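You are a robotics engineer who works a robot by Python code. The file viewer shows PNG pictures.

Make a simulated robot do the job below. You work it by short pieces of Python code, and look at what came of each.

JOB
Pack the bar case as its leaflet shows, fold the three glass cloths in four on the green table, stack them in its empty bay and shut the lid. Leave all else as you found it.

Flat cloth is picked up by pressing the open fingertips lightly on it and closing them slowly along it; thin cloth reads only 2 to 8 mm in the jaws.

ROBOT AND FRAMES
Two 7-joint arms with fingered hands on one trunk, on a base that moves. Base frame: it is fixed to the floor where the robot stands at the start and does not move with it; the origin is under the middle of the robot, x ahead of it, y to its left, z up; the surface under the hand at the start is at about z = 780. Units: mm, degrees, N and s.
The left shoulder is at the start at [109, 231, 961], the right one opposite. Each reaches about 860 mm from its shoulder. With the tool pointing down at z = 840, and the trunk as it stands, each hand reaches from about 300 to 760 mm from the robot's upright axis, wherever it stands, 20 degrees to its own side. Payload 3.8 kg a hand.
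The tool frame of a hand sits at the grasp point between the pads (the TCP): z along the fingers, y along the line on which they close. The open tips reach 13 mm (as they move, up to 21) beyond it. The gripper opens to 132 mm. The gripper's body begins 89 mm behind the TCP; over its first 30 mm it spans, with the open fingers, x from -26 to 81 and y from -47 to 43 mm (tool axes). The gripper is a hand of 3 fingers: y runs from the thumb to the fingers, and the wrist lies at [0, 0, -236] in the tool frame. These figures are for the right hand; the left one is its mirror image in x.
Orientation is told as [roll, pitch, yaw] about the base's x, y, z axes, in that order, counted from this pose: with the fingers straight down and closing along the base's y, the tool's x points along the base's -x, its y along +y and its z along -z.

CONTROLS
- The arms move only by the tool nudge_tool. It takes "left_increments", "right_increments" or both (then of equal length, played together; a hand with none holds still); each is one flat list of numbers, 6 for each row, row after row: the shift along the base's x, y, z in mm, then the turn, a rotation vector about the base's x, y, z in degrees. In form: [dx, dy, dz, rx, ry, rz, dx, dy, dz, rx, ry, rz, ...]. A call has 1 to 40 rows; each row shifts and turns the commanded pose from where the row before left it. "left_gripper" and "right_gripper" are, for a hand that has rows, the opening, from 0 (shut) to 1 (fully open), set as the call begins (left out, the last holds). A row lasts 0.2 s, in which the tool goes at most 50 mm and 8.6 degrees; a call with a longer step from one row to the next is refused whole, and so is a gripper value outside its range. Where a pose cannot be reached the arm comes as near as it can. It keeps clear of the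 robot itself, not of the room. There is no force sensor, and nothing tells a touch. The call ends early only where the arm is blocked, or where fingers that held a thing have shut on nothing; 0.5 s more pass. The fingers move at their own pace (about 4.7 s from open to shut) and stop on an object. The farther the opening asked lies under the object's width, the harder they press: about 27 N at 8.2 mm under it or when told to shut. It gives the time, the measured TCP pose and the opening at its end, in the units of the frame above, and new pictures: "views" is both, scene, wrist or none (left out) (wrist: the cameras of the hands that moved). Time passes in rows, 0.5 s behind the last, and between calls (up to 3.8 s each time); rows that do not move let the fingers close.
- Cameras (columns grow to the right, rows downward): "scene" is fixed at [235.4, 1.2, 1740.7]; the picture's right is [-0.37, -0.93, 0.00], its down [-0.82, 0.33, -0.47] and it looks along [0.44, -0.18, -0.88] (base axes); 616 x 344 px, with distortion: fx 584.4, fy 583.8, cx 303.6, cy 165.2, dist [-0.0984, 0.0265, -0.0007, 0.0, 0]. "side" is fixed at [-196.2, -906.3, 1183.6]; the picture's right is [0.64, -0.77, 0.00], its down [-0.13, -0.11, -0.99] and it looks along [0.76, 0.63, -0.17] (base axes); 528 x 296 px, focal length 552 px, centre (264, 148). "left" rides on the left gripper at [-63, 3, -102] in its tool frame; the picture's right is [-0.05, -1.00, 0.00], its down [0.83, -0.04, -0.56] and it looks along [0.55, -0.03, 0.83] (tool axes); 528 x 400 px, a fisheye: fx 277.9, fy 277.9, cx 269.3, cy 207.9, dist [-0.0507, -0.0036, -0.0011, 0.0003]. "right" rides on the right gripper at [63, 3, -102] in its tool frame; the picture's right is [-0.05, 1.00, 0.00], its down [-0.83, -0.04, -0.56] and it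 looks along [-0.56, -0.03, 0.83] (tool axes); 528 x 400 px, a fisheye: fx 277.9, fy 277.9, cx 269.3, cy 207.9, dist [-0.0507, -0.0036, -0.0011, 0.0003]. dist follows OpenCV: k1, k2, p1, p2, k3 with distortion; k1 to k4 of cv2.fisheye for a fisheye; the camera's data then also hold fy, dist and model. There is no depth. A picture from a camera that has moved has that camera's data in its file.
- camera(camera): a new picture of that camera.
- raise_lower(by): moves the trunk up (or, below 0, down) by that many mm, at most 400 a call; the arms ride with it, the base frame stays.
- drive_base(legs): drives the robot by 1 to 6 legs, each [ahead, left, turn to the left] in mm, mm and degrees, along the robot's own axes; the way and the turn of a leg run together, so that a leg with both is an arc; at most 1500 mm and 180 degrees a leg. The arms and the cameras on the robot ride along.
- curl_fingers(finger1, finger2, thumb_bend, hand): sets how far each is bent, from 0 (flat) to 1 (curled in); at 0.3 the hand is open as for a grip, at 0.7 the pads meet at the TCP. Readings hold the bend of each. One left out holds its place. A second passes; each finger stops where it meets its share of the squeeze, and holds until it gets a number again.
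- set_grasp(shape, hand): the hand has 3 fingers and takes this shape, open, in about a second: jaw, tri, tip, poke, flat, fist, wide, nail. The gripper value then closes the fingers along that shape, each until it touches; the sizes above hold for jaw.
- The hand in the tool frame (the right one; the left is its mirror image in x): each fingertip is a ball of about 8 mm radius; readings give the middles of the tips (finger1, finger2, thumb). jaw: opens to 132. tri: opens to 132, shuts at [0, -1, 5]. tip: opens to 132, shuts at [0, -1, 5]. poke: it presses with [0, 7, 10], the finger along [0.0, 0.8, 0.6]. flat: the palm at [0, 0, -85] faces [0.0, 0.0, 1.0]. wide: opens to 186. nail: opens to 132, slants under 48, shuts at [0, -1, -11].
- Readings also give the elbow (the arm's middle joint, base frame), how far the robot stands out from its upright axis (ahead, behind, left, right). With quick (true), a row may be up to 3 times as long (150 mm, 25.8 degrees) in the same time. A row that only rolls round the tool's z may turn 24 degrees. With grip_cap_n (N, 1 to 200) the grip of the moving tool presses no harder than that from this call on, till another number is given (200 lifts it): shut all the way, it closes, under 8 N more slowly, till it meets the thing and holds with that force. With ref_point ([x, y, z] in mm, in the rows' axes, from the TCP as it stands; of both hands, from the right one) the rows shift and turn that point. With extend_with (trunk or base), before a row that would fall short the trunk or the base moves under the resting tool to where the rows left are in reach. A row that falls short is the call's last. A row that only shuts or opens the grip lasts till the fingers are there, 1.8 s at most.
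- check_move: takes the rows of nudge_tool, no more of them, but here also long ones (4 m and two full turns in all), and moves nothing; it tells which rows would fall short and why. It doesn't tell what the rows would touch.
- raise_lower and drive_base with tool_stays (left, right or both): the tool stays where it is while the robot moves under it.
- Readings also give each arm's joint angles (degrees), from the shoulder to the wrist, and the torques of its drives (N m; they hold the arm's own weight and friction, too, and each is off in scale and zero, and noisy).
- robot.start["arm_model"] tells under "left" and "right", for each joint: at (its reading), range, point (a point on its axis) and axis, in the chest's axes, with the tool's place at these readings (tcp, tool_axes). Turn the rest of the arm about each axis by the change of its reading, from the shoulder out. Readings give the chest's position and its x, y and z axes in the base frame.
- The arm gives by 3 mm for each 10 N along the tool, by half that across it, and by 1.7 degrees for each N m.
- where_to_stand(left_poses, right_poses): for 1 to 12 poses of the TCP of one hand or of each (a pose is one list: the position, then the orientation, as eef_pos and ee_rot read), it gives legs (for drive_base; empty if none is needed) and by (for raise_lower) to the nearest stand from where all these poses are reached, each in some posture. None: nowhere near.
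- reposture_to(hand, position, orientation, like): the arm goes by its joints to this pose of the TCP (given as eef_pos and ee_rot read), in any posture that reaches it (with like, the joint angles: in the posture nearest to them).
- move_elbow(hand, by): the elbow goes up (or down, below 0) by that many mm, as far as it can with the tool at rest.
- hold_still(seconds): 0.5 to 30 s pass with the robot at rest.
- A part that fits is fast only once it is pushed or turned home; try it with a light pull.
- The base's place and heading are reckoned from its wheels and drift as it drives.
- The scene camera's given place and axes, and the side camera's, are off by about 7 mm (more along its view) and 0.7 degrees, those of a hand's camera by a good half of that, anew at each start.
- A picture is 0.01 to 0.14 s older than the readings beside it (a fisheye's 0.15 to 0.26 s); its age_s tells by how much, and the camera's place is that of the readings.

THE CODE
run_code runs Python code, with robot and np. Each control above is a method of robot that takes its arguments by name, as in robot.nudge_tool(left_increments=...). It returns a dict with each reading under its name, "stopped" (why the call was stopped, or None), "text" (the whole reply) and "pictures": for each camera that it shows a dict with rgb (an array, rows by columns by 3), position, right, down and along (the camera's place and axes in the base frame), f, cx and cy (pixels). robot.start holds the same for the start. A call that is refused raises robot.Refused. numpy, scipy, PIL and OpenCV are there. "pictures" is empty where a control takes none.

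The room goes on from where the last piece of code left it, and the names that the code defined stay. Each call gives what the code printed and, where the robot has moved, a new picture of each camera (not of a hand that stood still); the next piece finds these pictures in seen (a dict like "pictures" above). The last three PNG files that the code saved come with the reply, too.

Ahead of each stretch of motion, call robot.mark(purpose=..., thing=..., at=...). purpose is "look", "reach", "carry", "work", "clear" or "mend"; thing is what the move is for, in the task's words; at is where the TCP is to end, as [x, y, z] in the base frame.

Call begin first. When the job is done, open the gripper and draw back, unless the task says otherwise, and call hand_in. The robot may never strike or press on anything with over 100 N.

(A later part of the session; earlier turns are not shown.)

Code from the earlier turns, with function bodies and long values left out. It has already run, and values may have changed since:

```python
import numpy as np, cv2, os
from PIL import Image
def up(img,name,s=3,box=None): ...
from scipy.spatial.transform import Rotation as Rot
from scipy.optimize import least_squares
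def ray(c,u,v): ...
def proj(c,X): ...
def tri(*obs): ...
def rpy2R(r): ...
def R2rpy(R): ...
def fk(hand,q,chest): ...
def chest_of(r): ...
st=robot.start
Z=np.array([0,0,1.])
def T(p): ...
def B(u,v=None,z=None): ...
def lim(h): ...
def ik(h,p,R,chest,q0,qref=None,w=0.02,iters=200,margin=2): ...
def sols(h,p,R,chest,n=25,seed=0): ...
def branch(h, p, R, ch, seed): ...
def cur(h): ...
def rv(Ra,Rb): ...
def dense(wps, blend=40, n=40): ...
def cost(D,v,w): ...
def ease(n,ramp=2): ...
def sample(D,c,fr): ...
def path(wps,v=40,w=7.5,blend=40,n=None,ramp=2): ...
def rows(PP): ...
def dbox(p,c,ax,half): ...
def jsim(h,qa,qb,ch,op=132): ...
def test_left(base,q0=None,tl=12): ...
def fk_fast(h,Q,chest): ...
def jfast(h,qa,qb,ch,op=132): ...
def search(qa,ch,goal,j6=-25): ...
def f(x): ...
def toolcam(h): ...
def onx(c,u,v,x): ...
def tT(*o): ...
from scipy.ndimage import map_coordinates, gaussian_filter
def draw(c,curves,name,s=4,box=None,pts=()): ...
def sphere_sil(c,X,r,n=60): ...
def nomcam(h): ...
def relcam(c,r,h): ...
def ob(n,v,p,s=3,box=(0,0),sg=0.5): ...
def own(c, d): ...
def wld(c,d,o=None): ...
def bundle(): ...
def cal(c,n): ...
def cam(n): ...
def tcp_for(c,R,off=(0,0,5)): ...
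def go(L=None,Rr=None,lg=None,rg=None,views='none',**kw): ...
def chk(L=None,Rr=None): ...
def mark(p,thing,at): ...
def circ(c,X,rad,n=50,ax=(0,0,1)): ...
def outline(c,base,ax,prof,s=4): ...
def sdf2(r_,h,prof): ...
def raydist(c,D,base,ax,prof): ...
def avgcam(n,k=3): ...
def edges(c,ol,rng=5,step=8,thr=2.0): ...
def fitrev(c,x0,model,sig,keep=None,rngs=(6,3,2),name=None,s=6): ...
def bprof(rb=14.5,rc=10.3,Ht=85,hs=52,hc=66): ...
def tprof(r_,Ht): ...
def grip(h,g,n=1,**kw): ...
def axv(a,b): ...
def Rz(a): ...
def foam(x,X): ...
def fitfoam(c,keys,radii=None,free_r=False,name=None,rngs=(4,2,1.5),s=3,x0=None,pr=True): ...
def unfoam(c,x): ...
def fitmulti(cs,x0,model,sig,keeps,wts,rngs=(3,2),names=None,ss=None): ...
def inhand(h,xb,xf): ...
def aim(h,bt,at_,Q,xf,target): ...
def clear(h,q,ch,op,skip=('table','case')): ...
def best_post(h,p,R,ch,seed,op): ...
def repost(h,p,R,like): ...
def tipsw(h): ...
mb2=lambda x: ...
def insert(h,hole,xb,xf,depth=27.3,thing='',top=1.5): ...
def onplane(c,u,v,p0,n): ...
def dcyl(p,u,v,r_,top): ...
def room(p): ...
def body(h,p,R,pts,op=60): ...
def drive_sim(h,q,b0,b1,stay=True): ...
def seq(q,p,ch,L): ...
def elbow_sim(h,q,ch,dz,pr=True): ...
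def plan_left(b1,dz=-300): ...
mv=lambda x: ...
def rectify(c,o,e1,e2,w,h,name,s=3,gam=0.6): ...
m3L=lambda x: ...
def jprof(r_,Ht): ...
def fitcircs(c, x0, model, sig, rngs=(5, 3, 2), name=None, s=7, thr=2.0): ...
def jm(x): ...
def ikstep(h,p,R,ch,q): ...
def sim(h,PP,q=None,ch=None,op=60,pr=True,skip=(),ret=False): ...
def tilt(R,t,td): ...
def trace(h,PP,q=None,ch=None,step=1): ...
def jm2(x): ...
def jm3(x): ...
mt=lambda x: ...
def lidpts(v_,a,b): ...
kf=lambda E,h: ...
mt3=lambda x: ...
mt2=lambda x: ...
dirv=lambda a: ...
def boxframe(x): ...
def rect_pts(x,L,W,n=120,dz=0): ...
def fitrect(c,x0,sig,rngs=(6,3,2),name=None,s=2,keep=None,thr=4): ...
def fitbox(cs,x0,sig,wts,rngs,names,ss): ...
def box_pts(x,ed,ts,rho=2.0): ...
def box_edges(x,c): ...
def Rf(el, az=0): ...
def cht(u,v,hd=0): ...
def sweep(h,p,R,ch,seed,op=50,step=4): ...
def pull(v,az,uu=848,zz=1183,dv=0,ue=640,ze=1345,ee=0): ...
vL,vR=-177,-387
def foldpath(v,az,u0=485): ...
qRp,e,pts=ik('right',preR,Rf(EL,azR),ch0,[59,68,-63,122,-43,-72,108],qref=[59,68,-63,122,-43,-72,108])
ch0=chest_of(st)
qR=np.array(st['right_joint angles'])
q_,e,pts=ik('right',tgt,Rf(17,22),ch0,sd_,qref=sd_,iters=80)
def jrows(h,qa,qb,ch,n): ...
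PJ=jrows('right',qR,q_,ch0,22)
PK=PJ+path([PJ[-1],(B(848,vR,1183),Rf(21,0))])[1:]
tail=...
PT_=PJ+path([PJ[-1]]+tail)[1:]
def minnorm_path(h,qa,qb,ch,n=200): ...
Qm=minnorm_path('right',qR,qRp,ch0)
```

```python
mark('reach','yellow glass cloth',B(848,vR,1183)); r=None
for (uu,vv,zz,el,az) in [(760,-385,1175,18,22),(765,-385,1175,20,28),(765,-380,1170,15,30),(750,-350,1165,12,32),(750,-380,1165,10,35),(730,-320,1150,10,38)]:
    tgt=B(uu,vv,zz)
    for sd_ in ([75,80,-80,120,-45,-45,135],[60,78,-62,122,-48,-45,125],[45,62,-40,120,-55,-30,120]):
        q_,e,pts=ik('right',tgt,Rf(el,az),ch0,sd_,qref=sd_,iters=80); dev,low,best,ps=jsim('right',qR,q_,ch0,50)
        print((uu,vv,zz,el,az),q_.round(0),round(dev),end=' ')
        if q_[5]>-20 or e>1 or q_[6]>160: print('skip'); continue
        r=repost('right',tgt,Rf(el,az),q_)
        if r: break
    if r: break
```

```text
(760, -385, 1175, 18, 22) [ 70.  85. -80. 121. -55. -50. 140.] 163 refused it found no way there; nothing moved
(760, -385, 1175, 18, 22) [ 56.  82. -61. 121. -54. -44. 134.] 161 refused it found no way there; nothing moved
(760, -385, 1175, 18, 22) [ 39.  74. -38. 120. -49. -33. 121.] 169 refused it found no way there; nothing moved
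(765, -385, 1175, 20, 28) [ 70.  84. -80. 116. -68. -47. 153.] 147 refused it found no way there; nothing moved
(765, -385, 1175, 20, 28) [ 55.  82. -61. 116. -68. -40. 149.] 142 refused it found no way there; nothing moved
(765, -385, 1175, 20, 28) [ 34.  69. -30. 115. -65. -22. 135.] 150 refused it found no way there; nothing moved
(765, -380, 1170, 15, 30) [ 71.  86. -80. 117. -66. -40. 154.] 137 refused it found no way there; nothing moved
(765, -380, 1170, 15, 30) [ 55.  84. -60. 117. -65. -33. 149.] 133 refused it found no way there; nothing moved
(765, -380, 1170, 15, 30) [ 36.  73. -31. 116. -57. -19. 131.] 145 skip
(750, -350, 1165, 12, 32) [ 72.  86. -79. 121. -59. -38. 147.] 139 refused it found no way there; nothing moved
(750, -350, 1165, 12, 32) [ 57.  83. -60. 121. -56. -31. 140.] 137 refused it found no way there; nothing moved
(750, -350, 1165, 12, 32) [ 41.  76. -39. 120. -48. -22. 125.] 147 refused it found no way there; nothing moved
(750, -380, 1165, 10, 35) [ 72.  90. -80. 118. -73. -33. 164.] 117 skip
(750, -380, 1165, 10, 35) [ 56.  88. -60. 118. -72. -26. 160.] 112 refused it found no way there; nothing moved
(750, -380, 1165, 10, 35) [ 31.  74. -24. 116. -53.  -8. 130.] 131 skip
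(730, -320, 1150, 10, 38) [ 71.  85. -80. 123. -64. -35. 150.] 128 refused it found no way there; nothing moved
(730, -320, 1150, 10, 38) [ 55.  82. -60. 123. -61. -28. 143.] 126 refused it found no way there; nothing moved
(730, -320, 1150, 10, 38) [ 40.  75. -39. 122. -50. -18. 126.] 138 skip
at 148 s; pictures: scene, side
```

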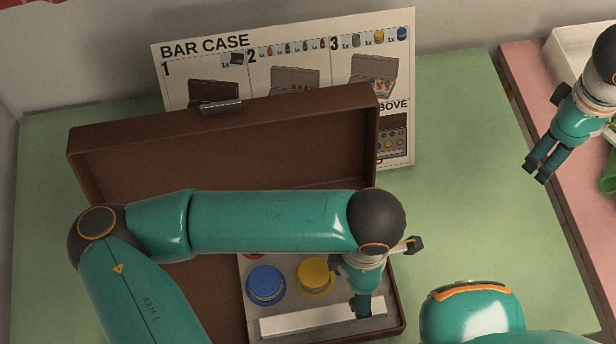

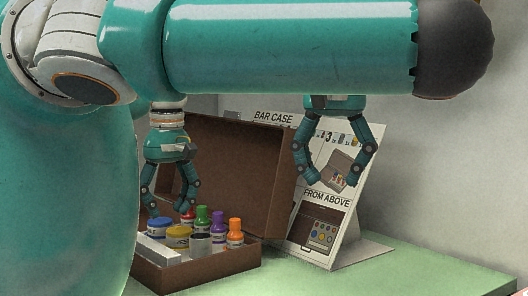

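```python
def ck(h,PP):
    t=robot.check_move(**{h+'_increments':rows(PP)})['text']; return t.split('\n')[0][:420]
def roll_tail(P,deg,n=None):
    p,R=P; n=int(abs(deg)/15); return [(p,R@Rot.from_euler('z',deg*(i+1)/n,degrees=True).as_matrix()) for i in range(n)]
def thin(PP,k): return PP[:1]+PP[k:-1:k]+PP[-1:]
q_,e,pts=ik('right',B(750,-385,1172),Rf(17,22),ch0,[60,78,-62,122,-48,-45,125],qref=[60,78,-62,122,-48,-45,125],iters=80)
PJ=jrows('right',qR,q_,ch0,22)
for d in (240,-240): print(d,ck('right',PJ+roll_tail(PJ[-1],d)))
print('direct',ck('right',path([cur('right'),(B(770,vR,1180),Rf(21,0))])))
PD=path([cur('right'),(B(770,vR,1180),Rf(21,0))]); print(len(PD)); print('direct+tail',ck('right',PD+tail))
```

```text
240 right hand would fall short: row 38 (row 38: the arm would meet the robot's body; short by 0.0 mm and 17.0 degrees; another posture of the arm reaches the last pose; with extend_with the robot looks for a place from which the rows are in reach)
-240 every row is in reach
direct every row is in reach
23
direct+tail right hand would fall short: row 24, 25, 26, 27, 28, 29 (row 24: the arm would meet the robot's body; short by 117.0 mm and 15.0 degrees; another posture of the arm reaches the last pose; with extend_with the robot looks for a place from which the rows are in reach)
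at 148 s; pictures: scene, side
```

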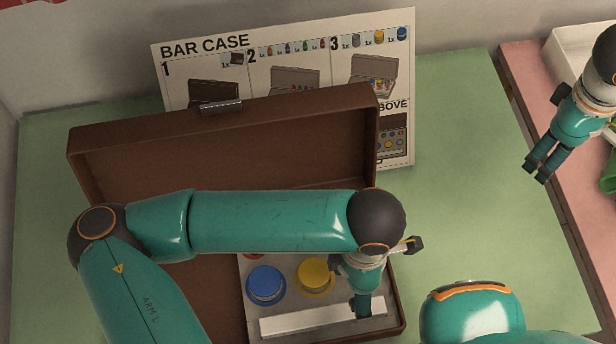

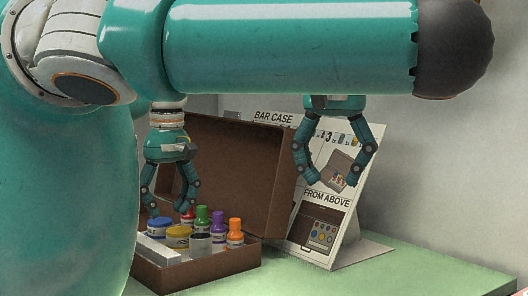

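```python
def swing(qb,end,n=26):
    base=jrows('right',qR,qb,ch0,14)
    return path([(p,R,10) for p,R in base]+[end],v=40,w=7.8,blend=10)
res_={}
for nm,(tg,el,az) in {'a':((750,-385,1172),17,22),'b':((760,-385,1175),20,15),'c':((750,-380,1165),15,30),'d':((765,-387,1178),21,8)}.items():
    for j1 in (50,60,72):
        sd_=[j1,78,-62-(j1-60)*1.3,122,-48,-45,125]; qb,e,pts=ik('right',B(*tg),Rf(el,az),ch0,sd_,qref=sd_,iters=80)
        PP=swing(qb,(B(772,vR,1180),Rf(21,4))); res_[nm,j1]=PP
        print(nm,j1,len(PP),ck('right',PP+tail)[:140])
```

```text
a 50 24 every row is in reach
a 60 24 every row is in reach
a 72 24 every row is in reach
b 50 24 every row is in reach
b 60 24 every row is in reach
b 72 24 every row is in reach
c 50 24 every row is in reach
c 60 24 every row is in reach
c 72 24 every row is in reach
d 50 24 every row is in reach
d 60 24 every row is in reach
d 72 24 every row is in reach
at 148 s; pictures: scene, side
```

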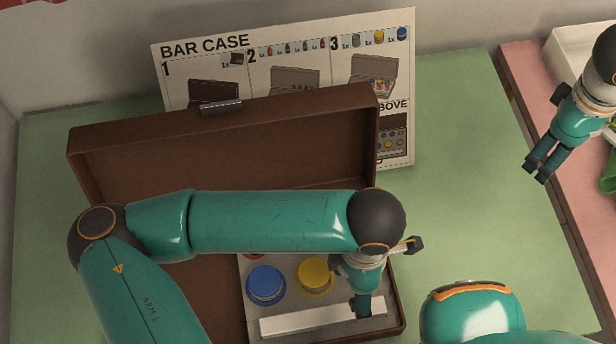

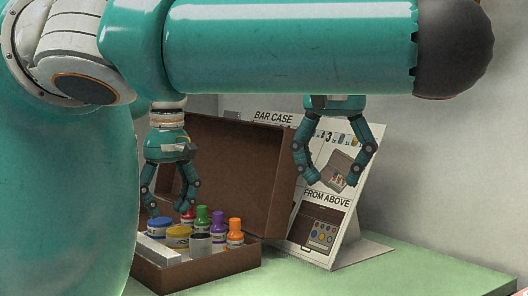

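```python
PR=res_['a',60]; p0,R0=cur('left'); qL=np.array(st['left_joint angles'])
PL=path([(p0,R0),(B(575,-130,1050),Rf(-58,-4)),(B(690,-160,1160),Rf(-8,-5)),(B(772,vL+4,1180),Rf(21,-4))])
def handpts(h,P,op=50):
    S_=[s for s in body(h,P[0],P[1],np.zeros((7,3)),op) if s[2] not in('upper','fore')]; return np.array([s[0] for s in S_]),np.array([s[1] for s in S_])
def gap(PL,PR,op=50):
    n=max(len(PL),len(PR)); m=[]
    for i in range(n):
        a,ra=handpts('left',PL[min(i,len(PL)-1)],op); b,rb=handpts('right',PR[min(i,len(PR)-1)],op)
        m.append((np.linalg.norm(a[:,None]-b[None],axis=2)-ra[:,None]-rb[None]).min())
    return np.round(m).astype(int)
PLd=[PL[0]]*11+PL; print(len(PLd),gap(PLd,PR)); sim('left',PL,qL,ch0,op=50)
t=chk(PLd,PR)
if 'every row' in t and gap(PLd,PR).min()>25:
    mark('reach','yellow glass cloth',B(848,vR,1183)); r=go(PLd,PR,lg=0.38,rg=0.38)
```

```text
30 [186 180 170 153 137 123 114 113 119 131 148 157 163 153 140 131 127 129 137 148 150 140 131 121 109  95  81  69  64  62]
left 18 rows err 0.0 q [ 109.   28. -108.  104.  -11. -101.  124.] elb [ 533.   89. 1263.] margin [57. 51. 39. 10. 86. 14. 48.] dq 8 {}
every row is in reach
left fingertips at the last pose, as now bent (base frame): [[714.0, -334.0, 1205.0], [721.0, -311.0, 1206.0], [735.0, -327.0, 1156.0]]
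right fingertips at the last pose, as now bent (base frame): [[675.0, -521.0, 1208.0], [672.0, -544.0, 1208.0], [693.0, -535.0, 1155.0]]
t 154.6 stopped None
left T [ 771.6 -173.4 1180. ] rpy [111.0, 0.4, -105.5] w 49.5 q [102.4, 29.9, -100.7, 104.4, -17.6, -98.8, 115.7] elbowT [ 537.4  108.3 1231.9]
right T [ 771.9 -386.9 1180.4] rpy [110.6, -0.3, -97.5] w 49.5 q [31.2, -10.4, 19.6, 121.6, -154.8, 34.8, 147.2] elbowT [ 344.1 -326.9  895.1]
chestT [ 174.2 -151.3 1181.9] bow 7.6 base [157.3, -185.7, -11.2] out [610.0, 280.0, 320.0, 310.0] travel [-480.0, 2.0]
   left off [-0.4 -0.4  0. ] [ 0.4 -0.1 -0. ]
   right off [-0.1  0.1  0.4] [-0.2  0.4 -0. ]
at 155 s; pictures: scene, right, left, side
```

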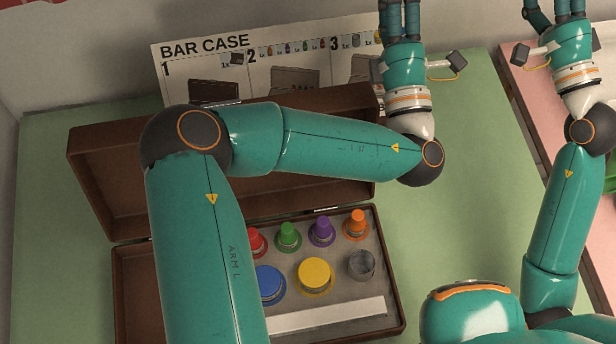

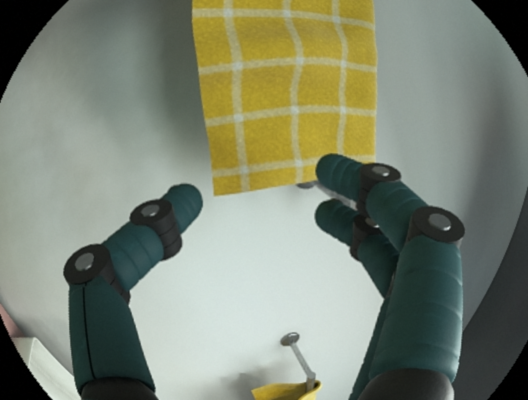

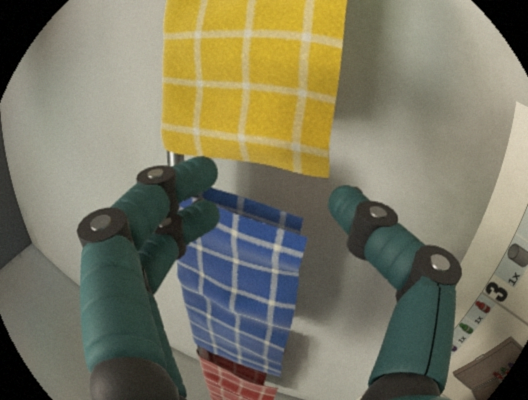

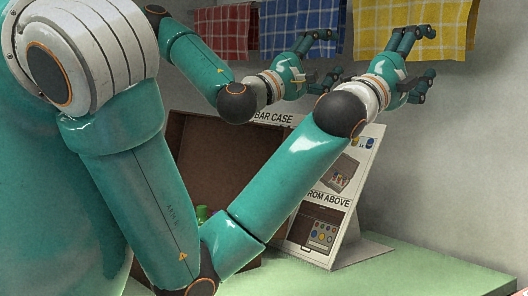

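```python
ch0=chest_of(st); qR=np.array(st['right_joint angles'])
print('coarse',ck('right',[cur('right')]+tail))
PD=path([cur('right'),tail[0]])+path(tail[:5],v=45,w=8)[1:]; print(len(PD),ck('right',PD))
trace('right',PD,qR,ch0,2)
sweep('right',B(848,vR,1183),Rf(21,4),ch0,[42,-10,23,105,-159,25,145],step=3)
```

```text
coarse right hand would fall short: row 2, 3, 4, 5, 6, 7 (row 2: the arm would meet the robot's body; short by 118.0 mm and 14.0 degrees; another posture of the arm reaches the last pose; with extend_with the robot looks for a place from which the rows are in reach)
20 right hand would fall short: row 4, 5, 6, 7, 8, 9, 10, 11, 12, 13, 14, 15, 16, 17, 18, 19 (row 4: the arm would meet the robot's body; short by 9.0 mm and 1.0 degrees; another posture of the arm reaches the last pose; with extend_with the robot looks for a place from which the rows are in reach)
1 [ 810. -387. 1182.] [  37.  -11.   22.  113. -156.   31.  145.] [ 369. -320.  910.]
3 [ 837. -388. 1193.] [  44.  -14.   27.  109. -160.   32.  142.] [ 394. -297.  934.]
5 [ 783. -393. 1242.] [  56.  -22.   43.  124. -164.   61.  135.] [ 415. -246.  978.]
7 [ 713. -402. 1285.] [  57.   10.   27.  136. -164.   99.  172.] [ 475. -408.  996.]
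9 [ 653. -414. 1285.] [  60.   12.   30.  139. -164.  114.  172.] [ 487. -418. 1014.]
11 [ 613. -421. 1252.] [  51.   11.   29.  142. -164.  114.  172.] [ 452. -426.  969.]
13 [ 579. -426. 1207.] [  40.   10.   27.  144. -164.  114.  172.] [ 403. -434.  926.]
15 [ 549. -429. 1157.] [  28.    9.   24.  144. -164.  114.  172.] [ 345. -442.  892.]
17 [ 523. -429. 1102.] [  16.    9.   20.  144. -164.  114.  172.] [ 275. -447.  869.]
19 [ 510. -429. 1075.] [   7.   15.   23.  144. -151.  114.  172.] [ 226. -489.  871.]
   right [  39.    0.   16.  104. -161.   24.  160.] [ 393. -376.  916.] mg 3.0 {}
   right [  42.   -7.   23.  104. -150.   28.  142.] [ 395. -335.  923.] mg 14.0 {}
   right [  45.  -13.   31.  105. -145.   32.  129.] [ 398. -301.  936.] mg 10.0 {}
   right [  50.  -20.   40.  105. -141.   37.  117.] [ 403. -267.  955.] mg 3.0 {}
at 155 s; pictures: scene, side
```

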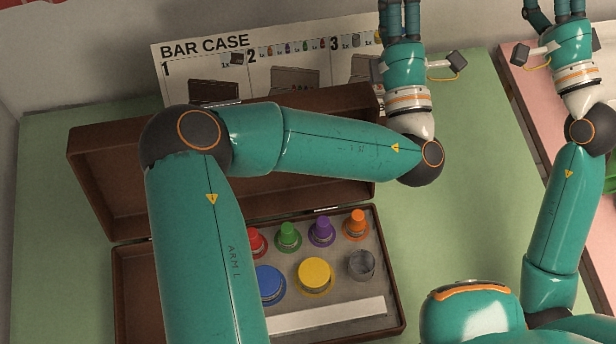

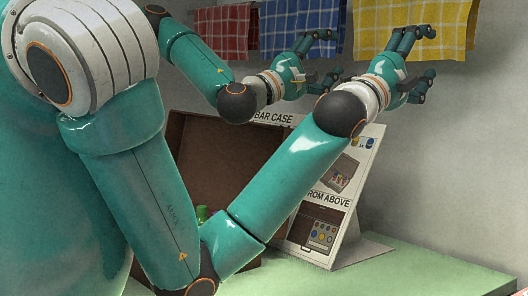

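```python
lc=avgcam('left'); rc=avgcam('right'); sd=avgcam('side'); sc=avgcam('scene')
up(lc['rgb'],'a.png',4,(140,0,380,260)); up(rc['rgb'],'b.png',4,(160,0,400,240)); up(sd['rgb'],'c.png',8,(335,0,490,110))
```

```text
at 155 s; pictures: a.png, b.png, c.png
```

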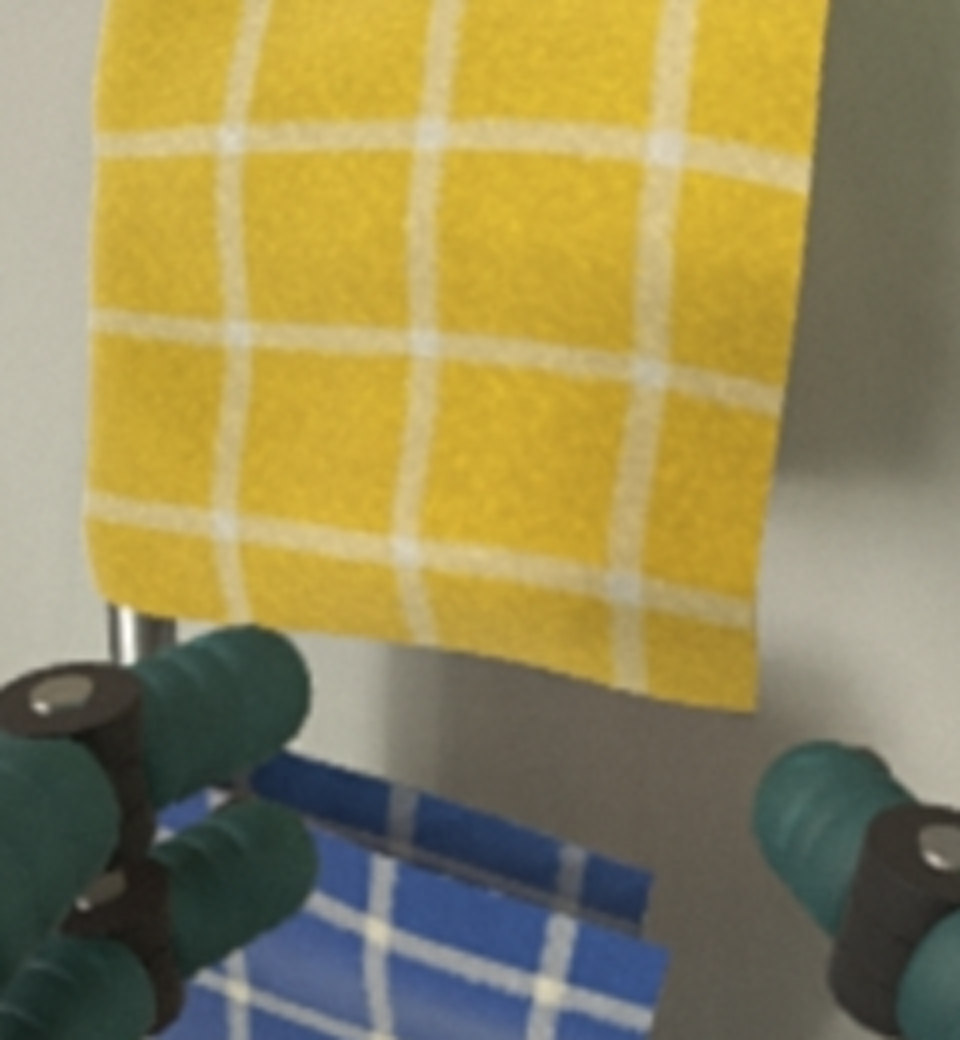

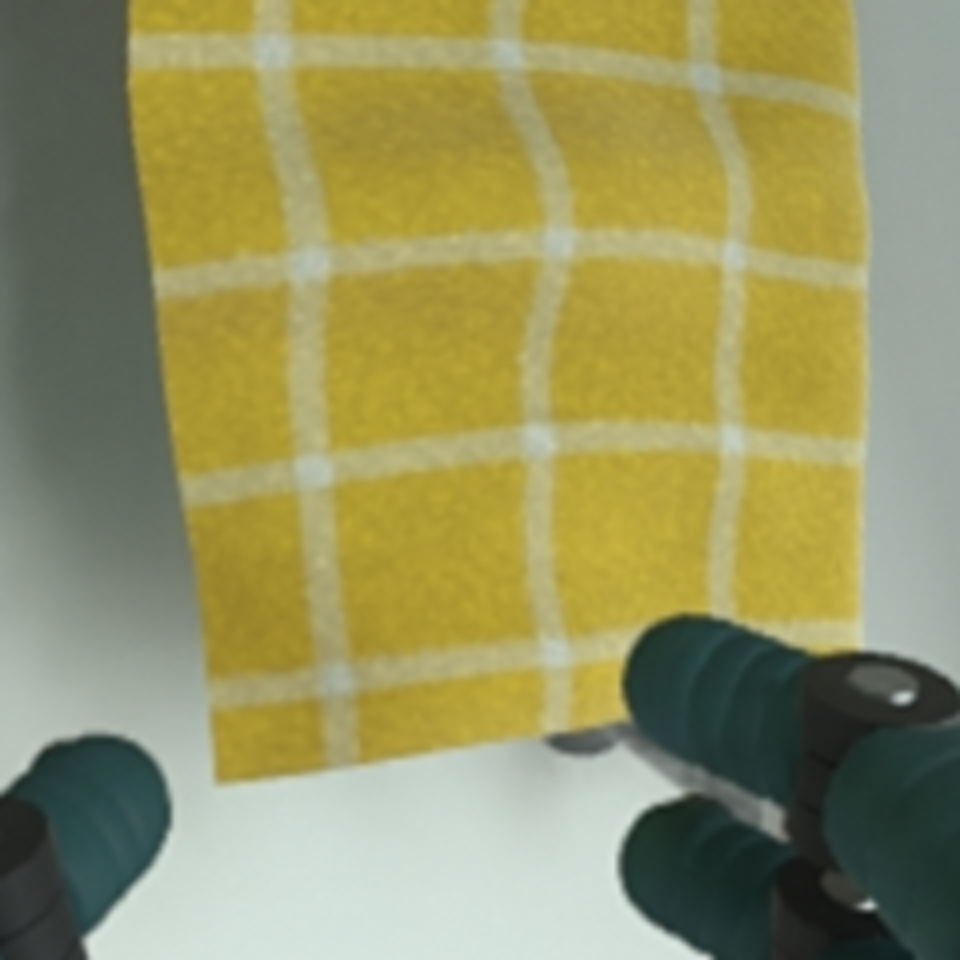

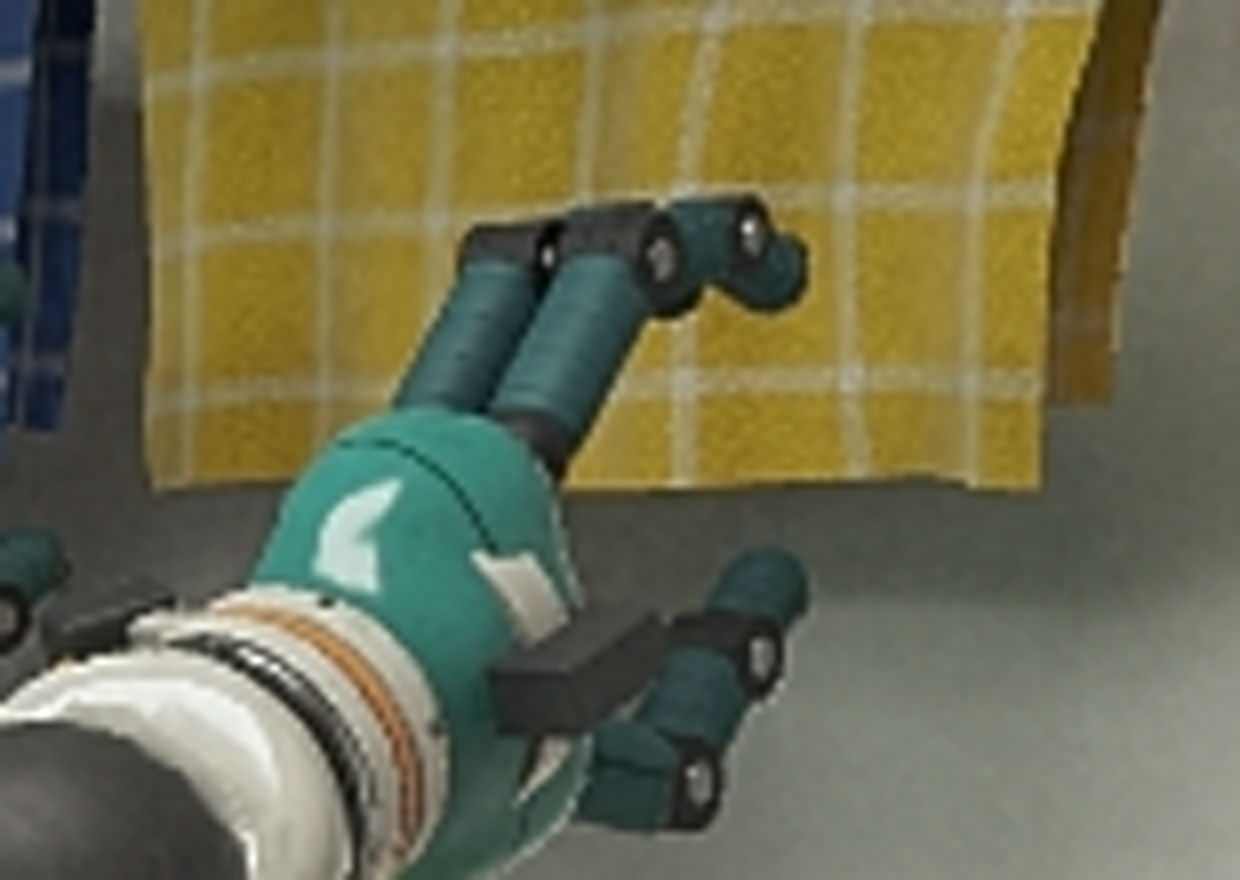

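```python
def px(c,x,y,s,bx,by): return (c,(x+0.5)/s-0.5+bx,(y+0.5)/s-0.5+by)
l_=lambda x,y:px(lc,x,y,4,140,0); r_=lambda x,y:px(rc,x,y,4,160,0); s_=lambda x,y:px(sd,x,y,8,335,0)
for nm,a,b in [('Lcorner',l_(755,712),s_(153,490)),('c1r1',l_(625,585),s_(188,400)),('c1r2',l_(405,550),s_(192,240)),('c1r3',l_(225,522),s_(197,77)),('c2r1',l_(650,372),s_(322,392)),
  ('Rcorner',r_(216,783),s_(1040,490)),('c7r1',r_(337,678),s_(973,382)),('c7r2',r_(555,652),s_(980,195)),('c6r1',r_(313,470),s_(852,380)),('c5r1',r_(310,263),s_(682,383)),('c6r2',r_(540,440),s_(845,196))]:
    X,e=tri(a,b); print(nm,T(X),e)
tp=tipsw('right')+tipsw('left'); draw(sd,[sphere_sil(sd,a,8) for a in tp],'c.png',7,(290,10,490,120))
```

```text
Lcorner [ 840.6 -162.  1167.4] [2.4, 2.4]
c1r1 [ 831.5 -181.6 1189.8] [2.4, 2.4]
c1r2 [ 834.7 -179.4 1229.2] [2.5, 2.5]
c1r3 [ 836.9 -178.4 1268.7] [3.1, 3.1]
c2r1 [ 841.6 -215.1 1191.8] [2.1, 2.1]
Rcorner [ 839.7 -409.9 1171.1] [0.6, 0.6]
c7r1 [ 836.7 -394.8 1193.4] [0.8, 0.8]
c7r2 [ 833.6 -396.2 1231.6] [1.3, 1.3]
c6r1 [ 843.  -361.2 1194.4] [0.7, 0.7]
c5r1 [ 828.9 -327.5 1193.8] [0.9, 0.9]
c6r2 [ 839.3 -360.  1233.1] [1.4, 1.4]
at 155 s; pictures: c.png
```

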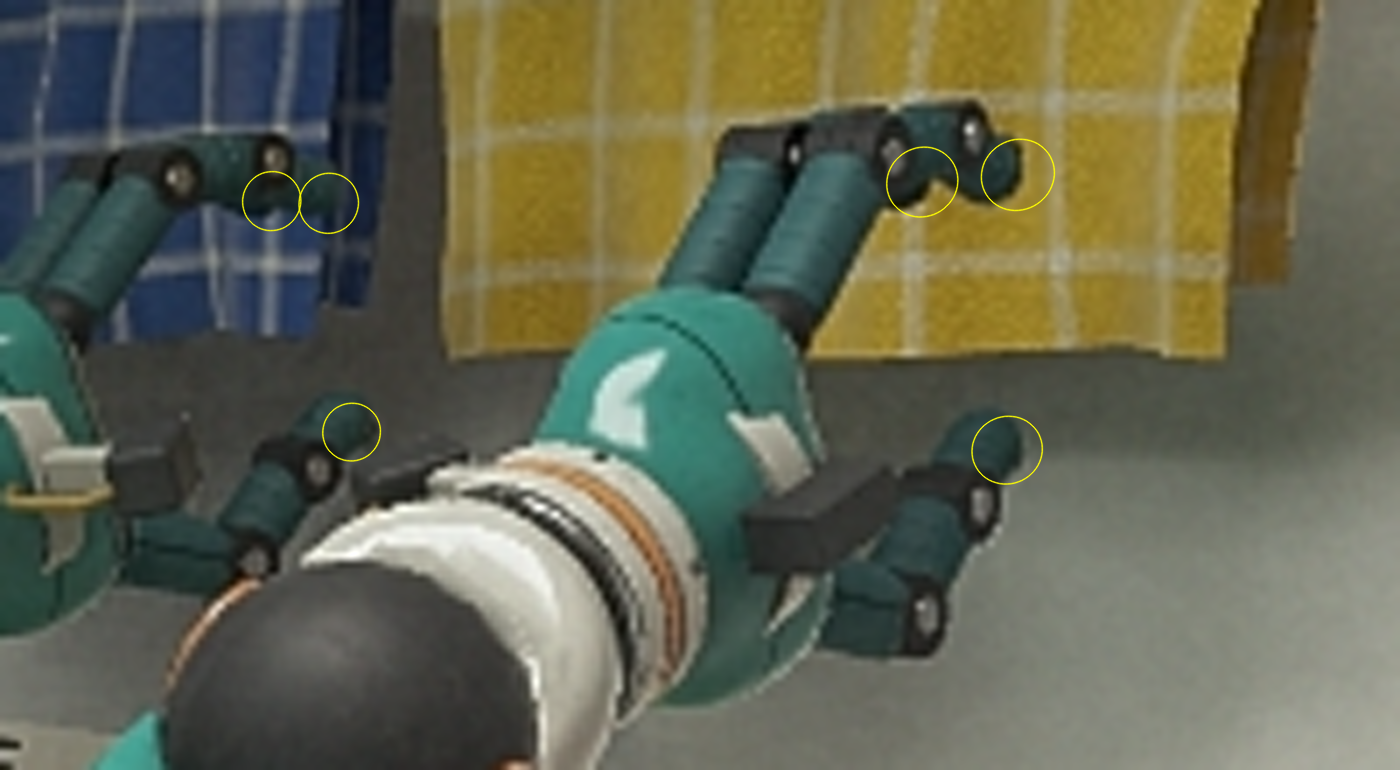

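```python
vL,vR=-180,-392
def cl_path(v,az,dv,u0=505):
    return [(B(850,v,1183),Rf(21,az)),(B(808,v,1218),Rf(18,az)),(B(745,v+dv*0.2,1285),Rf(0,az)),(B(660,v+dv*0.6,1295),Rf(-28,az/2)),(B(565,v+dv,1185),Rf(-68,0)),(B(u0,v+dv,1080),Rf(-90,0))]
tgt=B(780,vR,1180); 
for sd_ in ([28,0,8,120,0,-25,0],[29,25,-10,120,-30,-33,45],[34,47,-27,120,-45,-50,82],[59,68,-63,122,-43,-72,108]):
    q_,e,pts=ik('right',tgt,Rf(21,2),ch0,sd_,qref=sd_,iters=80); dev,low,best,ps=jsim('right',qR,q_,ch0,50)
    PJ=jrows('right',qR,q_,ch0,20); print(q_.round(0),T(pts[3]).round(0),round(dev),round(low),{k:v for k,v in best.items() if v[0]<60},'gap',gap([cur('left')],PJ).min())
    W=cl_path(vR,2,-40); q=sim('right',path([(tgt,Rf(21,2)),W[0]]),q_,ch0,op=50,pr=False); q=sim('right',path(W),q,ch0,op=5,skip=('rail',))
```

```text
[ 28.   4.   8. 119.   3. -29.   0.] [ 344. -406.  888.] 127 0 {'table': (54, 'upper', np.float64(0.79)), 'rail': (37, 'fing', np.float64(1.0))} gap 57
right 18 rows err 0.0 q [  73.   89.  -40.  130.  111. -101.   63.] elb [ 350. -679. 1250.] margin [ 92.  29. 107.  11.  53.   1. 109.] dq 21 {}
[ 28.  27.  -7. 119. -25. -34.  47.] [ 350. -520.  920.] 135 0 {'table': (57, 'upper', np.float64(0.28)), 'rail': (37, 'fing', np.float64(1.0))} gap 57
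right 18 rows err 0.0 q [  73.   89.  -40.  130.  111. -101.   63.] elb [ 350. -679. 1250.] margin [ 92.  50. 107.  12.  53.   3. 109.] dq 16 {}
[ 35.  50. -26. 120. -38. -48.  82.] [ 369. -612. 1006.] 175 0 {'rail': (37, 'fing', np.float64(1.0))} gap 55
right 18 rows err 0.0 q [  76.   89.  -42.  130.  111. -100.   63.] elb [ 347. -679. 1256.] margin [ 89.  58. 105.  11.  53.  12.  90.] dq 19 {}
[ 60.  71. -63. 121. -40. -67. 109.] [ 403. -650. 1143.] 287 0 {'rail': (37, 'fing', np.float64(1.0))} gap 21
right 18 rows err 0.0 q [ 91.  93. -61. 130. 113. -93.  60.] elb [ 335. -676. 1287.] margin [68. 52. 84. 10. 51. 21. 62.] dq 19 {}
at 155 s; pictures: none, as the robot has not moved
```

```python
mark('mend','yellow glass cloth',tgt); r=None
for sd_ in ([29,25,-10,120,-30,-33,45],[28,0,8,120,0,-25,0],[31,-10,20,122,25,-35,-33]):
    q_,e,pts=ik('right',tgt,Rf(21,2),ch0,sd_,qref=sd_,iters=80)
    r=repost('right',tgt,Rf(21,2),q_)
    if r: break
```

```text
t 158.8 stopped None
right T [ 780.2 -392.4 1180.2] rpy [111.2, 0.2, -99.3] w 49.8 q [65.7, 72.0, -70.6, 120.9, -39.5, -69.7, 113.0] elbowT [ 408.6 -648.7 1164.1]
chestT [ 173.5 -151.4 1182.7] bow 7.3 base [157.3, -185.7, -11.2] out [620.0, 280.0, 320.0, 570.0] travel [-480.0, 2.0]
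at 159 s; pictures: scene, right, side
```

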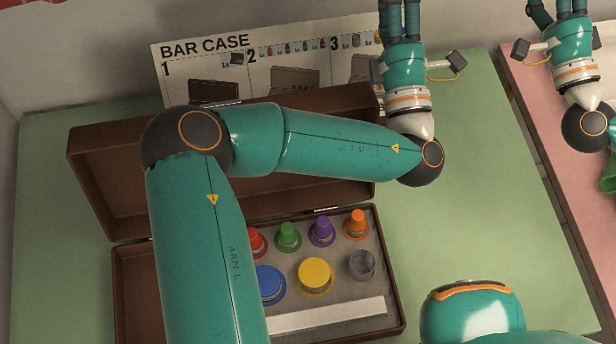

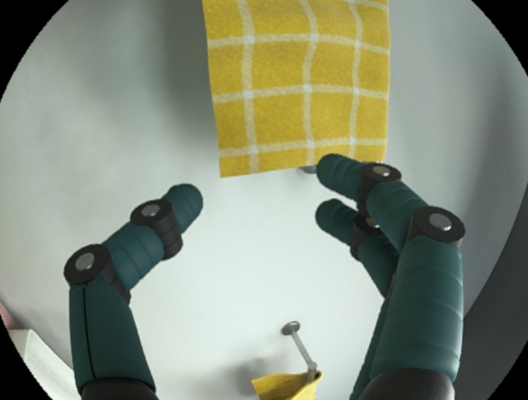

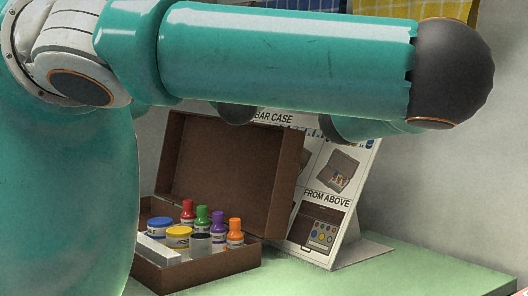

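```python
lc0=avgcam('left'); rc0=avgcam('right')
RL,RR_=Rf(21,-2),Rf(21,2)
PL=path([cur('left'),(B(812,-180,1181),RL)],v=22,n=3); PR=path([cur('right'),(B(812,-392,1183),RR_)],v=22,n=3)
sim('left',PL,op=50); sim('right',PR,op=50); t=chk(PL,PR)
if 'every row' in t:
    mark('reach','yellow glass cloth',B(848,-392,1183)); go(PL,PR)
    lc=avgcam('left'); rc=avgcam('right')
    Image.fromarray(cv2.resize(np.hstack([lc0['rgb'][:240,120:400],lc['rgb'][:240,120:400]]),None,fx=3,fy=3,interpolation=cv2.INTER_CUBIC)).save('a.png')
    Image.fromarray(cv2.resize(np.hstack([rc0['rgb'][:240,160:440],rc['rgb'][:240,160:440]]),None,fx=3,fy=3,interpolation=cv2.INTER_CUBIC)).save('b.png')
```

```text
left 3 rows err 0.0 q [101.  27. -99.  94. -17. -93. 117.] elb [ 538.   93. 1224.] margin [ 68.  50.  47.  43. 146.  18.  55.] dq 5 {'rail': (11, 'fing', 3)}
right 3 rows err 0.0 q [ 68.  69. -70. 114. -39. -66. 114.] elb [ 422. -638. 1163.] margin [102.  76.  76.  25. 125.  46.  58.] dq 3 {'rail': (9, 'fing', 3)}
every row is in reach
left fingertips at the last pose, as now bent (base frame): [[750.0, -348.0, 1214.0], [757.0, -325.0, 1214.0], [776.0, -342.0, 1151.0]]
right fingertips at the last pose, as now bent (base frame): [[712.0, -533.0, 1215.0], [708.0, -556.0, 1215.0], [733.0, -548.0, 1152.0]]
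t 159.8 stopped None
left T [ 812.1 -179.8 1181.2] rpy [111.0, -0.1, -103.8] w 49.5 q [102.3, 26.9, -100.3, 93.8, -16.0, -92.9, 117.6] elbowT [ 537.5   92.1 1227. ]
right T [ 811.7 -391.2 1182.1] rpy [110.7, -0.2, -99.8] w 49.8 q [67.6, 69.1, -70.0, 114.3, -38.2, -66.0, 113.1] elbowT [ 422.5 -637.5 1161.1]
chestT [ 173.6 -151.3 1182.4] bow 7.4 base [157.3, -185.7, -11.2] out [650.0, 280.0, 320.0, 560.0] travel [-480.0, 2.0]
   left off [0.1 0.2 0.2] [-0.1  0.  -0.3]
   right off [-0.3  0.8 -0.9] [-0.1  0.3 -0.3]
at 160 s; pictures: scene, right, left, side, a.png, b.png
```

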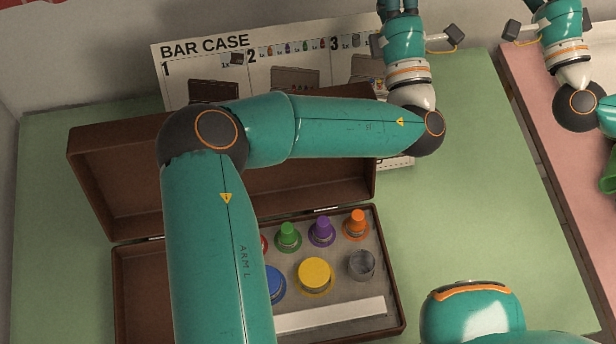

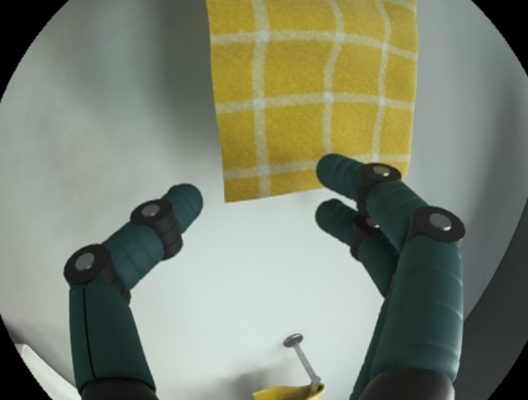

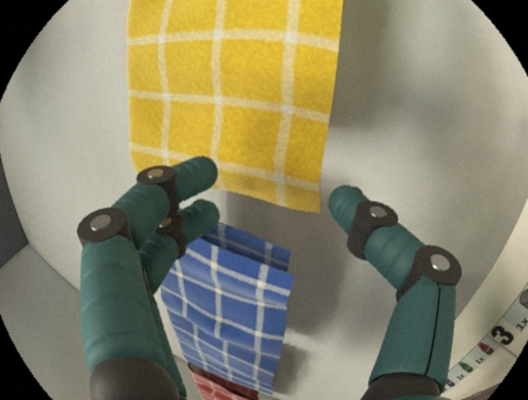

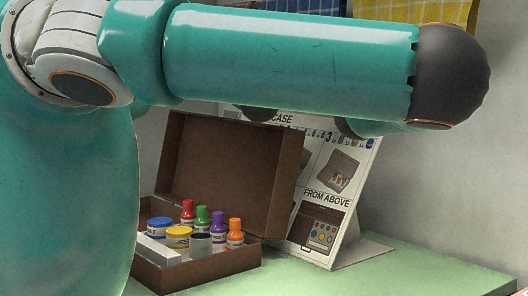

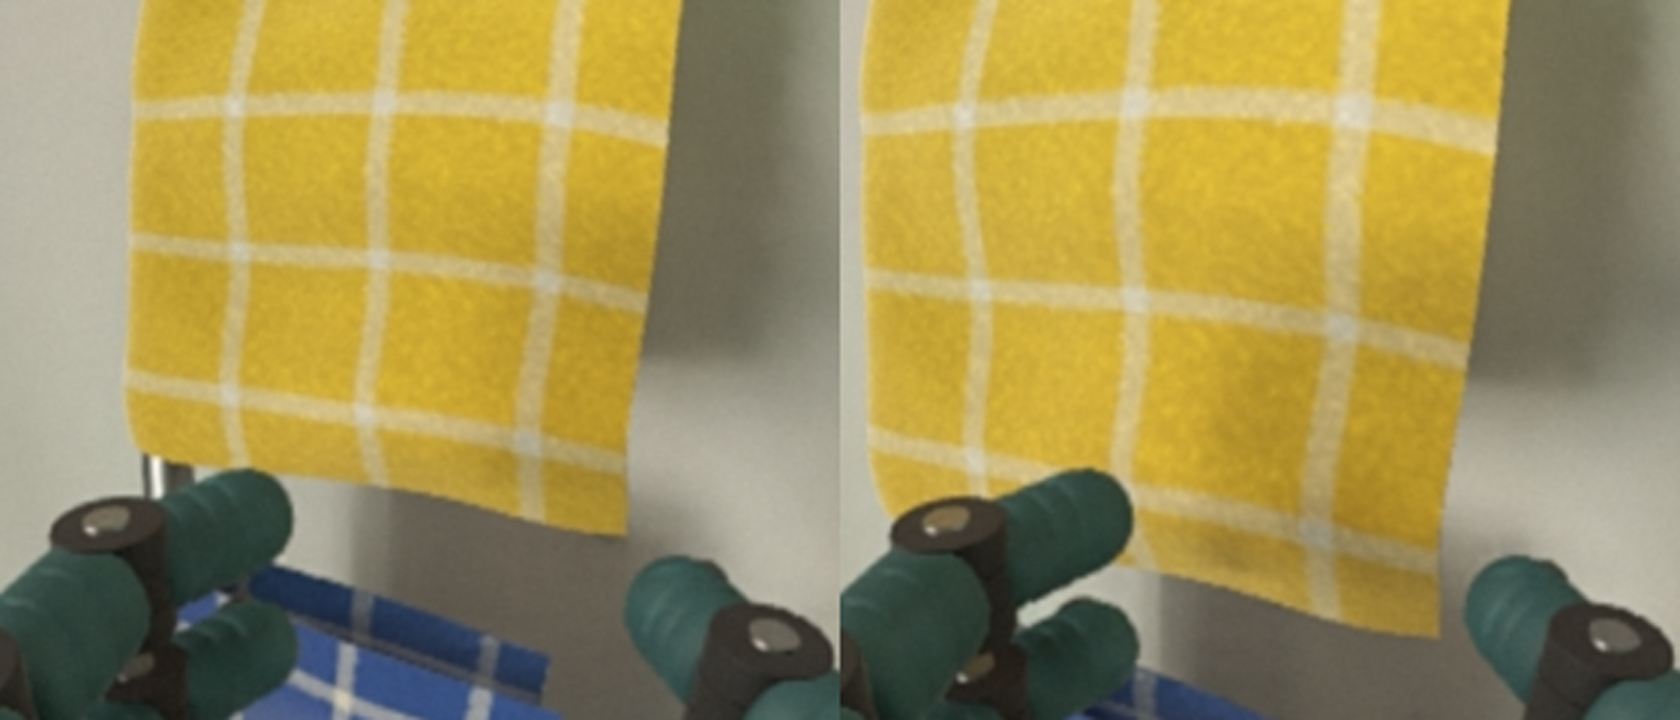

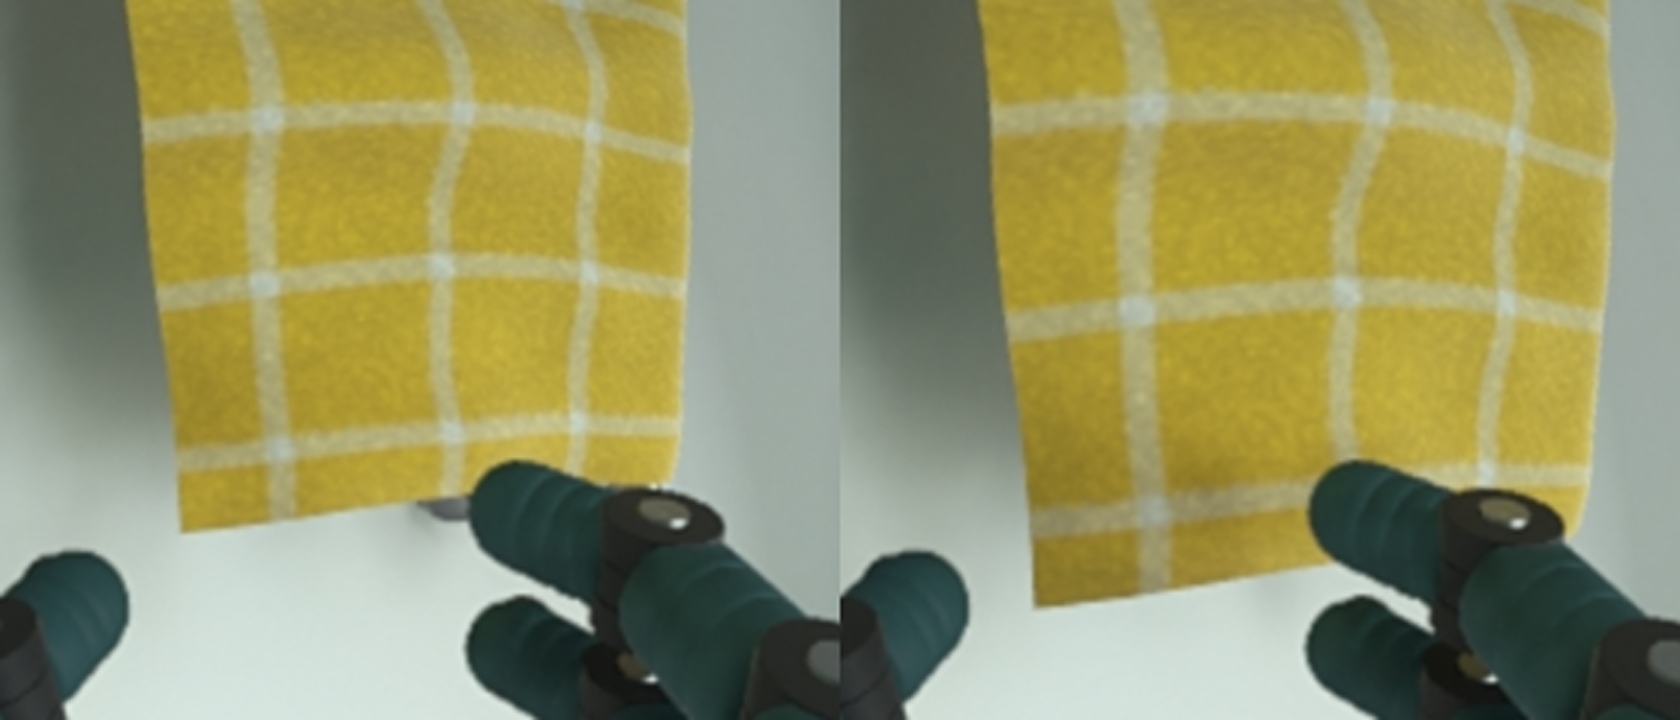

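```python
def refx(c,x,y,sg=1.8):
    a=gaussian_filter(c['rgb'].astype(float).min(2),sg); best=None
    gx,gy=np.meshgrid(np.arange(-2.5,2.51,0.1),np.arange(-2.5,2.51,0.1)); v=map_coordinates(a,[y+gy,x+gx],order=3); i=np.unravel_index(v.argmax(),v.shape)
    return x+gx[i],y+gy[i]
def pair(c0,c1,bx,picks,s=3,w=840):
    out={}
    for nm,(x0,y0,x1,y1) in picks.items():
        a=px(c0,x0,y0,s,bx,0); b=px(c1,x1-w,y1,s,bx,0)
        if nm[0]=='c' and nm!='corner': a=(c0,)+refx(*a); b=(c1,)+refx(*b)
        X,e=tri(a,b); out[nm]=X; print(nm,T(X),e)
    return out
oL=pair(lc0,lc,120,{'corner':(626,535,1439,638),'c1r1':(530,443,1318,533),'c2r1':(546,282,1343,330),'c3r1':(560,113,1353,113),'c2r2':(378,260,1136,300),'c3r2':(385,101,1135,101),'c1r3':(230,394,974,462)})
oR=pair(rc0,rc,160,{'corner':(181,533,1035,607),'c7r1':(280,448,1154,513),'c6r1':(262,284,1135,310),'c5r1':(267,118,1149,105),'c6r2':(441,265,1345,292),'c5r2':(461,111,1379,112),'c7r3':(577,425,1487,472)})
print([T(a) for a in tipsw('left')],[T(a) for a in tipsw('right')])
```

```text
corner [ 846.3 -160.3 1164.9] [0.9, 0.9]
c1r1 [ 838.4 -179.6 1188.5] [1.0, 1.0]
c2r1 [ 858.  -213.2 1193.5] [0.7, 0.7]
c3r1 [ 860.1 -254.6 1195.8] [0.4, 0.4]
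c2r2 [ 855.1 -214.4 1235. ] [0.4, 0.4]
c3r2 [ 855.  -255.  1236.8] [0.0, 0.0]
c1r3 [ 845.7 -176.6 1271.8] [0.5, 0.5]
corner [ 840.5 -402.6 1174.3] [1.2, 1.2]
c7r1 [ 842.4 -389.9 1198.2] [1.3, 1.3]
c6r1 [ 864.7 -357.1 1204.9] [1.0, 1.0]
c5r1 [ 887.1 -315.  1216.7] [0.1, 0.1]
c6r2 [ 864.9 -356.8 1250.6] [0.7, 0.7]
c5r2 [ 855.9 -316.9 1253.6] [0.2, 0.2]
c7r3 [ 853.9 -400.1 1284.8] [1.0, 1.0]
[array([ 804.6, -191.6, 1213.3]), array([ 806.3, -167.6, 1214.2]), array([ 827.7, -179.8, 1151. ])] [array([ 804.6, -378.9, 1214.4]), array([ 805.7, -403.3, 1215.3]), array([ 827.3, -390.8, 1152.1])]
at 160 s; pictures: none, as the robot has not moved
```

```python
def shiftcam(c,d): c=dict(c); c['position']=np.array(c['position'])+d; return c
rt=np.array(sd['right'])
# earlier right view was overwritten: rebuild its rays from the stored first triangulation
old={'corner':(839.7,-409.9,1171.1),'c7r1':(836.7,-394.8,1193.4),'c6r1':(843.,-361.2,1194.4),'c5r1':(828.9,-327.5,1193.8),'c6r2':(839.3,-360.,1233.1)}
oc=B(771.9,-386.9,1180.4)+Rf(21,4)@np.array([63,3,-102.]); sdr=shiftcam(sd,rt*4.7-Z*1.5)
sp={'corner':(1040,490),'c7r1':(973,382),'c6r1':(852,380),'c5r1':(682,383),'c6r2':(845,196)}
MR={}
for k,v in old.items():
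    d1=B(*v)-oc; d1/=np.linalg.norm(d1); d2=ray(*px(sdr,*sp[k],8,335,0)); A=np.eye(3)-np.outer(d1,d1); Bm=np.eye(3)-np.outer(d2,d2)
    MR[k]=np.linalg.solve(A*5+Bm,5*A@oc+Bm@sdr['position']); print(k,T(MR[k]))
def pnpT(c,M,obs):
    f=lambda t:np.concatenate([proj(c,(M[k]+t)[None])[0]-obs[k] for k in obs]); s=least_squares(f,np.zeros(3)); print('t',T(s.x),'res',np.abs(s.fun).max().round(1)); return s.x
def ob(c,bx,picks,w=840): return {k:np.array((refx(*px(c,x-w,y,3,bx,0)) if k!='corner' else px(c,x-w,y,3,bx,0)[1:])) for k,(x,y) in picks.items()}
tR=pnpT(rc,MR,ob(rc,160,{'corner':(1035,607),'c7r1':(1154,513),'c6r1':(1135,310),'c5r1':(1149,105),'c6r2':(1345,292)}))
print({k:T(v+tR) for k,v in MR.items()})
sdl=shiftcam(sd,rt*4.0-Z*4); ML={}
for nm,a,b in [('corner',(626,535),(153,490)),('c1r1',(530,443),(188,400)),('c1r2',(365,412),(192,240)),('c1r3',(230,394),(197,77)),('c2r1',(546,282),(322,392)),('c2r2',(378,260),(327,227)),('c3r2',(385,101),(440,217))]:
    ML[nm],e=tri(px(lc0,*a,3,120,0),px(sdl,*b,8,335,0)); print(nm,T(ML[nm]),e)
tL=pnpT(lc,ML,ob(lc,120,{'corner':(1439,638),'c1r1':(1318,533),'c2r1':(1343,330),'c2r2':(1136,300),'c3r2':(1135,101),'c1r3':(974,462)}))
print({k:T(v+tL) for k,v in ML.items()})
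```

```text
corner [ 844.2 -412.  1171.5]
c7r1 [ 840.9 -396.5 1194.3]
c6r1 [ 848.  -362.2 1195.4]
c5r1 [ 834.4 -327.5 1195. ]
c6r2 [ 842.9 -360.8 1234.6]
t [ -93.8 -273.7 -135.4] res 142.5
{'corner': array([ 750.4, -685.7, 1036.1]), 'c7r1': array([ 747.1, -670.2, 1058.9]), 'c6r1': array([ 754.2, -635.9, 1060. ]), 'c5r1': array([ 740.6, -601.2, 1059.6]), 'c6r2': array([ 749.1, -634.5, 1099.2])}
corner [ 848.3 -159.5 1165.8] [0.2, 0.2]
c1r1 [ 837.  -180.2 1188.3] [0.4, 0.4]
c1r2 [ 836.  -180.9 1227.2] [0.3, 0.3]
c1r3 [ 837.8 -179.6 1266.4] [0.1, 0.1]
c2r1 [ 846.4 -214.8 1190.5] [0.9, 0.9]
c2r2 [ 844.8 -215.7 1229.7] [0.8, 0.8]
c3r2 [ 840.7 -253.7 1229.9] [0.1, 0.1]
t [-125.2  159.6  -17.3] res 108.6
{'corner': array([ 723.1,    0.1, 1148.5]), 'c1r1': array([ 711.8,  -20.6, 1171. ]), 'c1r2': array([ 710.8,  -21.3, 1209.9]), 'c1r3': array([ 712.6,  -20.1, 1249.1]), 'c2r1': array([ 721.2,  -55.2, 1173.3]), 'c2r2': array([ 719.6,  -56.2, 1212.5]), 'c3r2': array([ 715.5,  -94.1, 1212.6])}
at 160 s; pictures: none, as the robot has not moved
```

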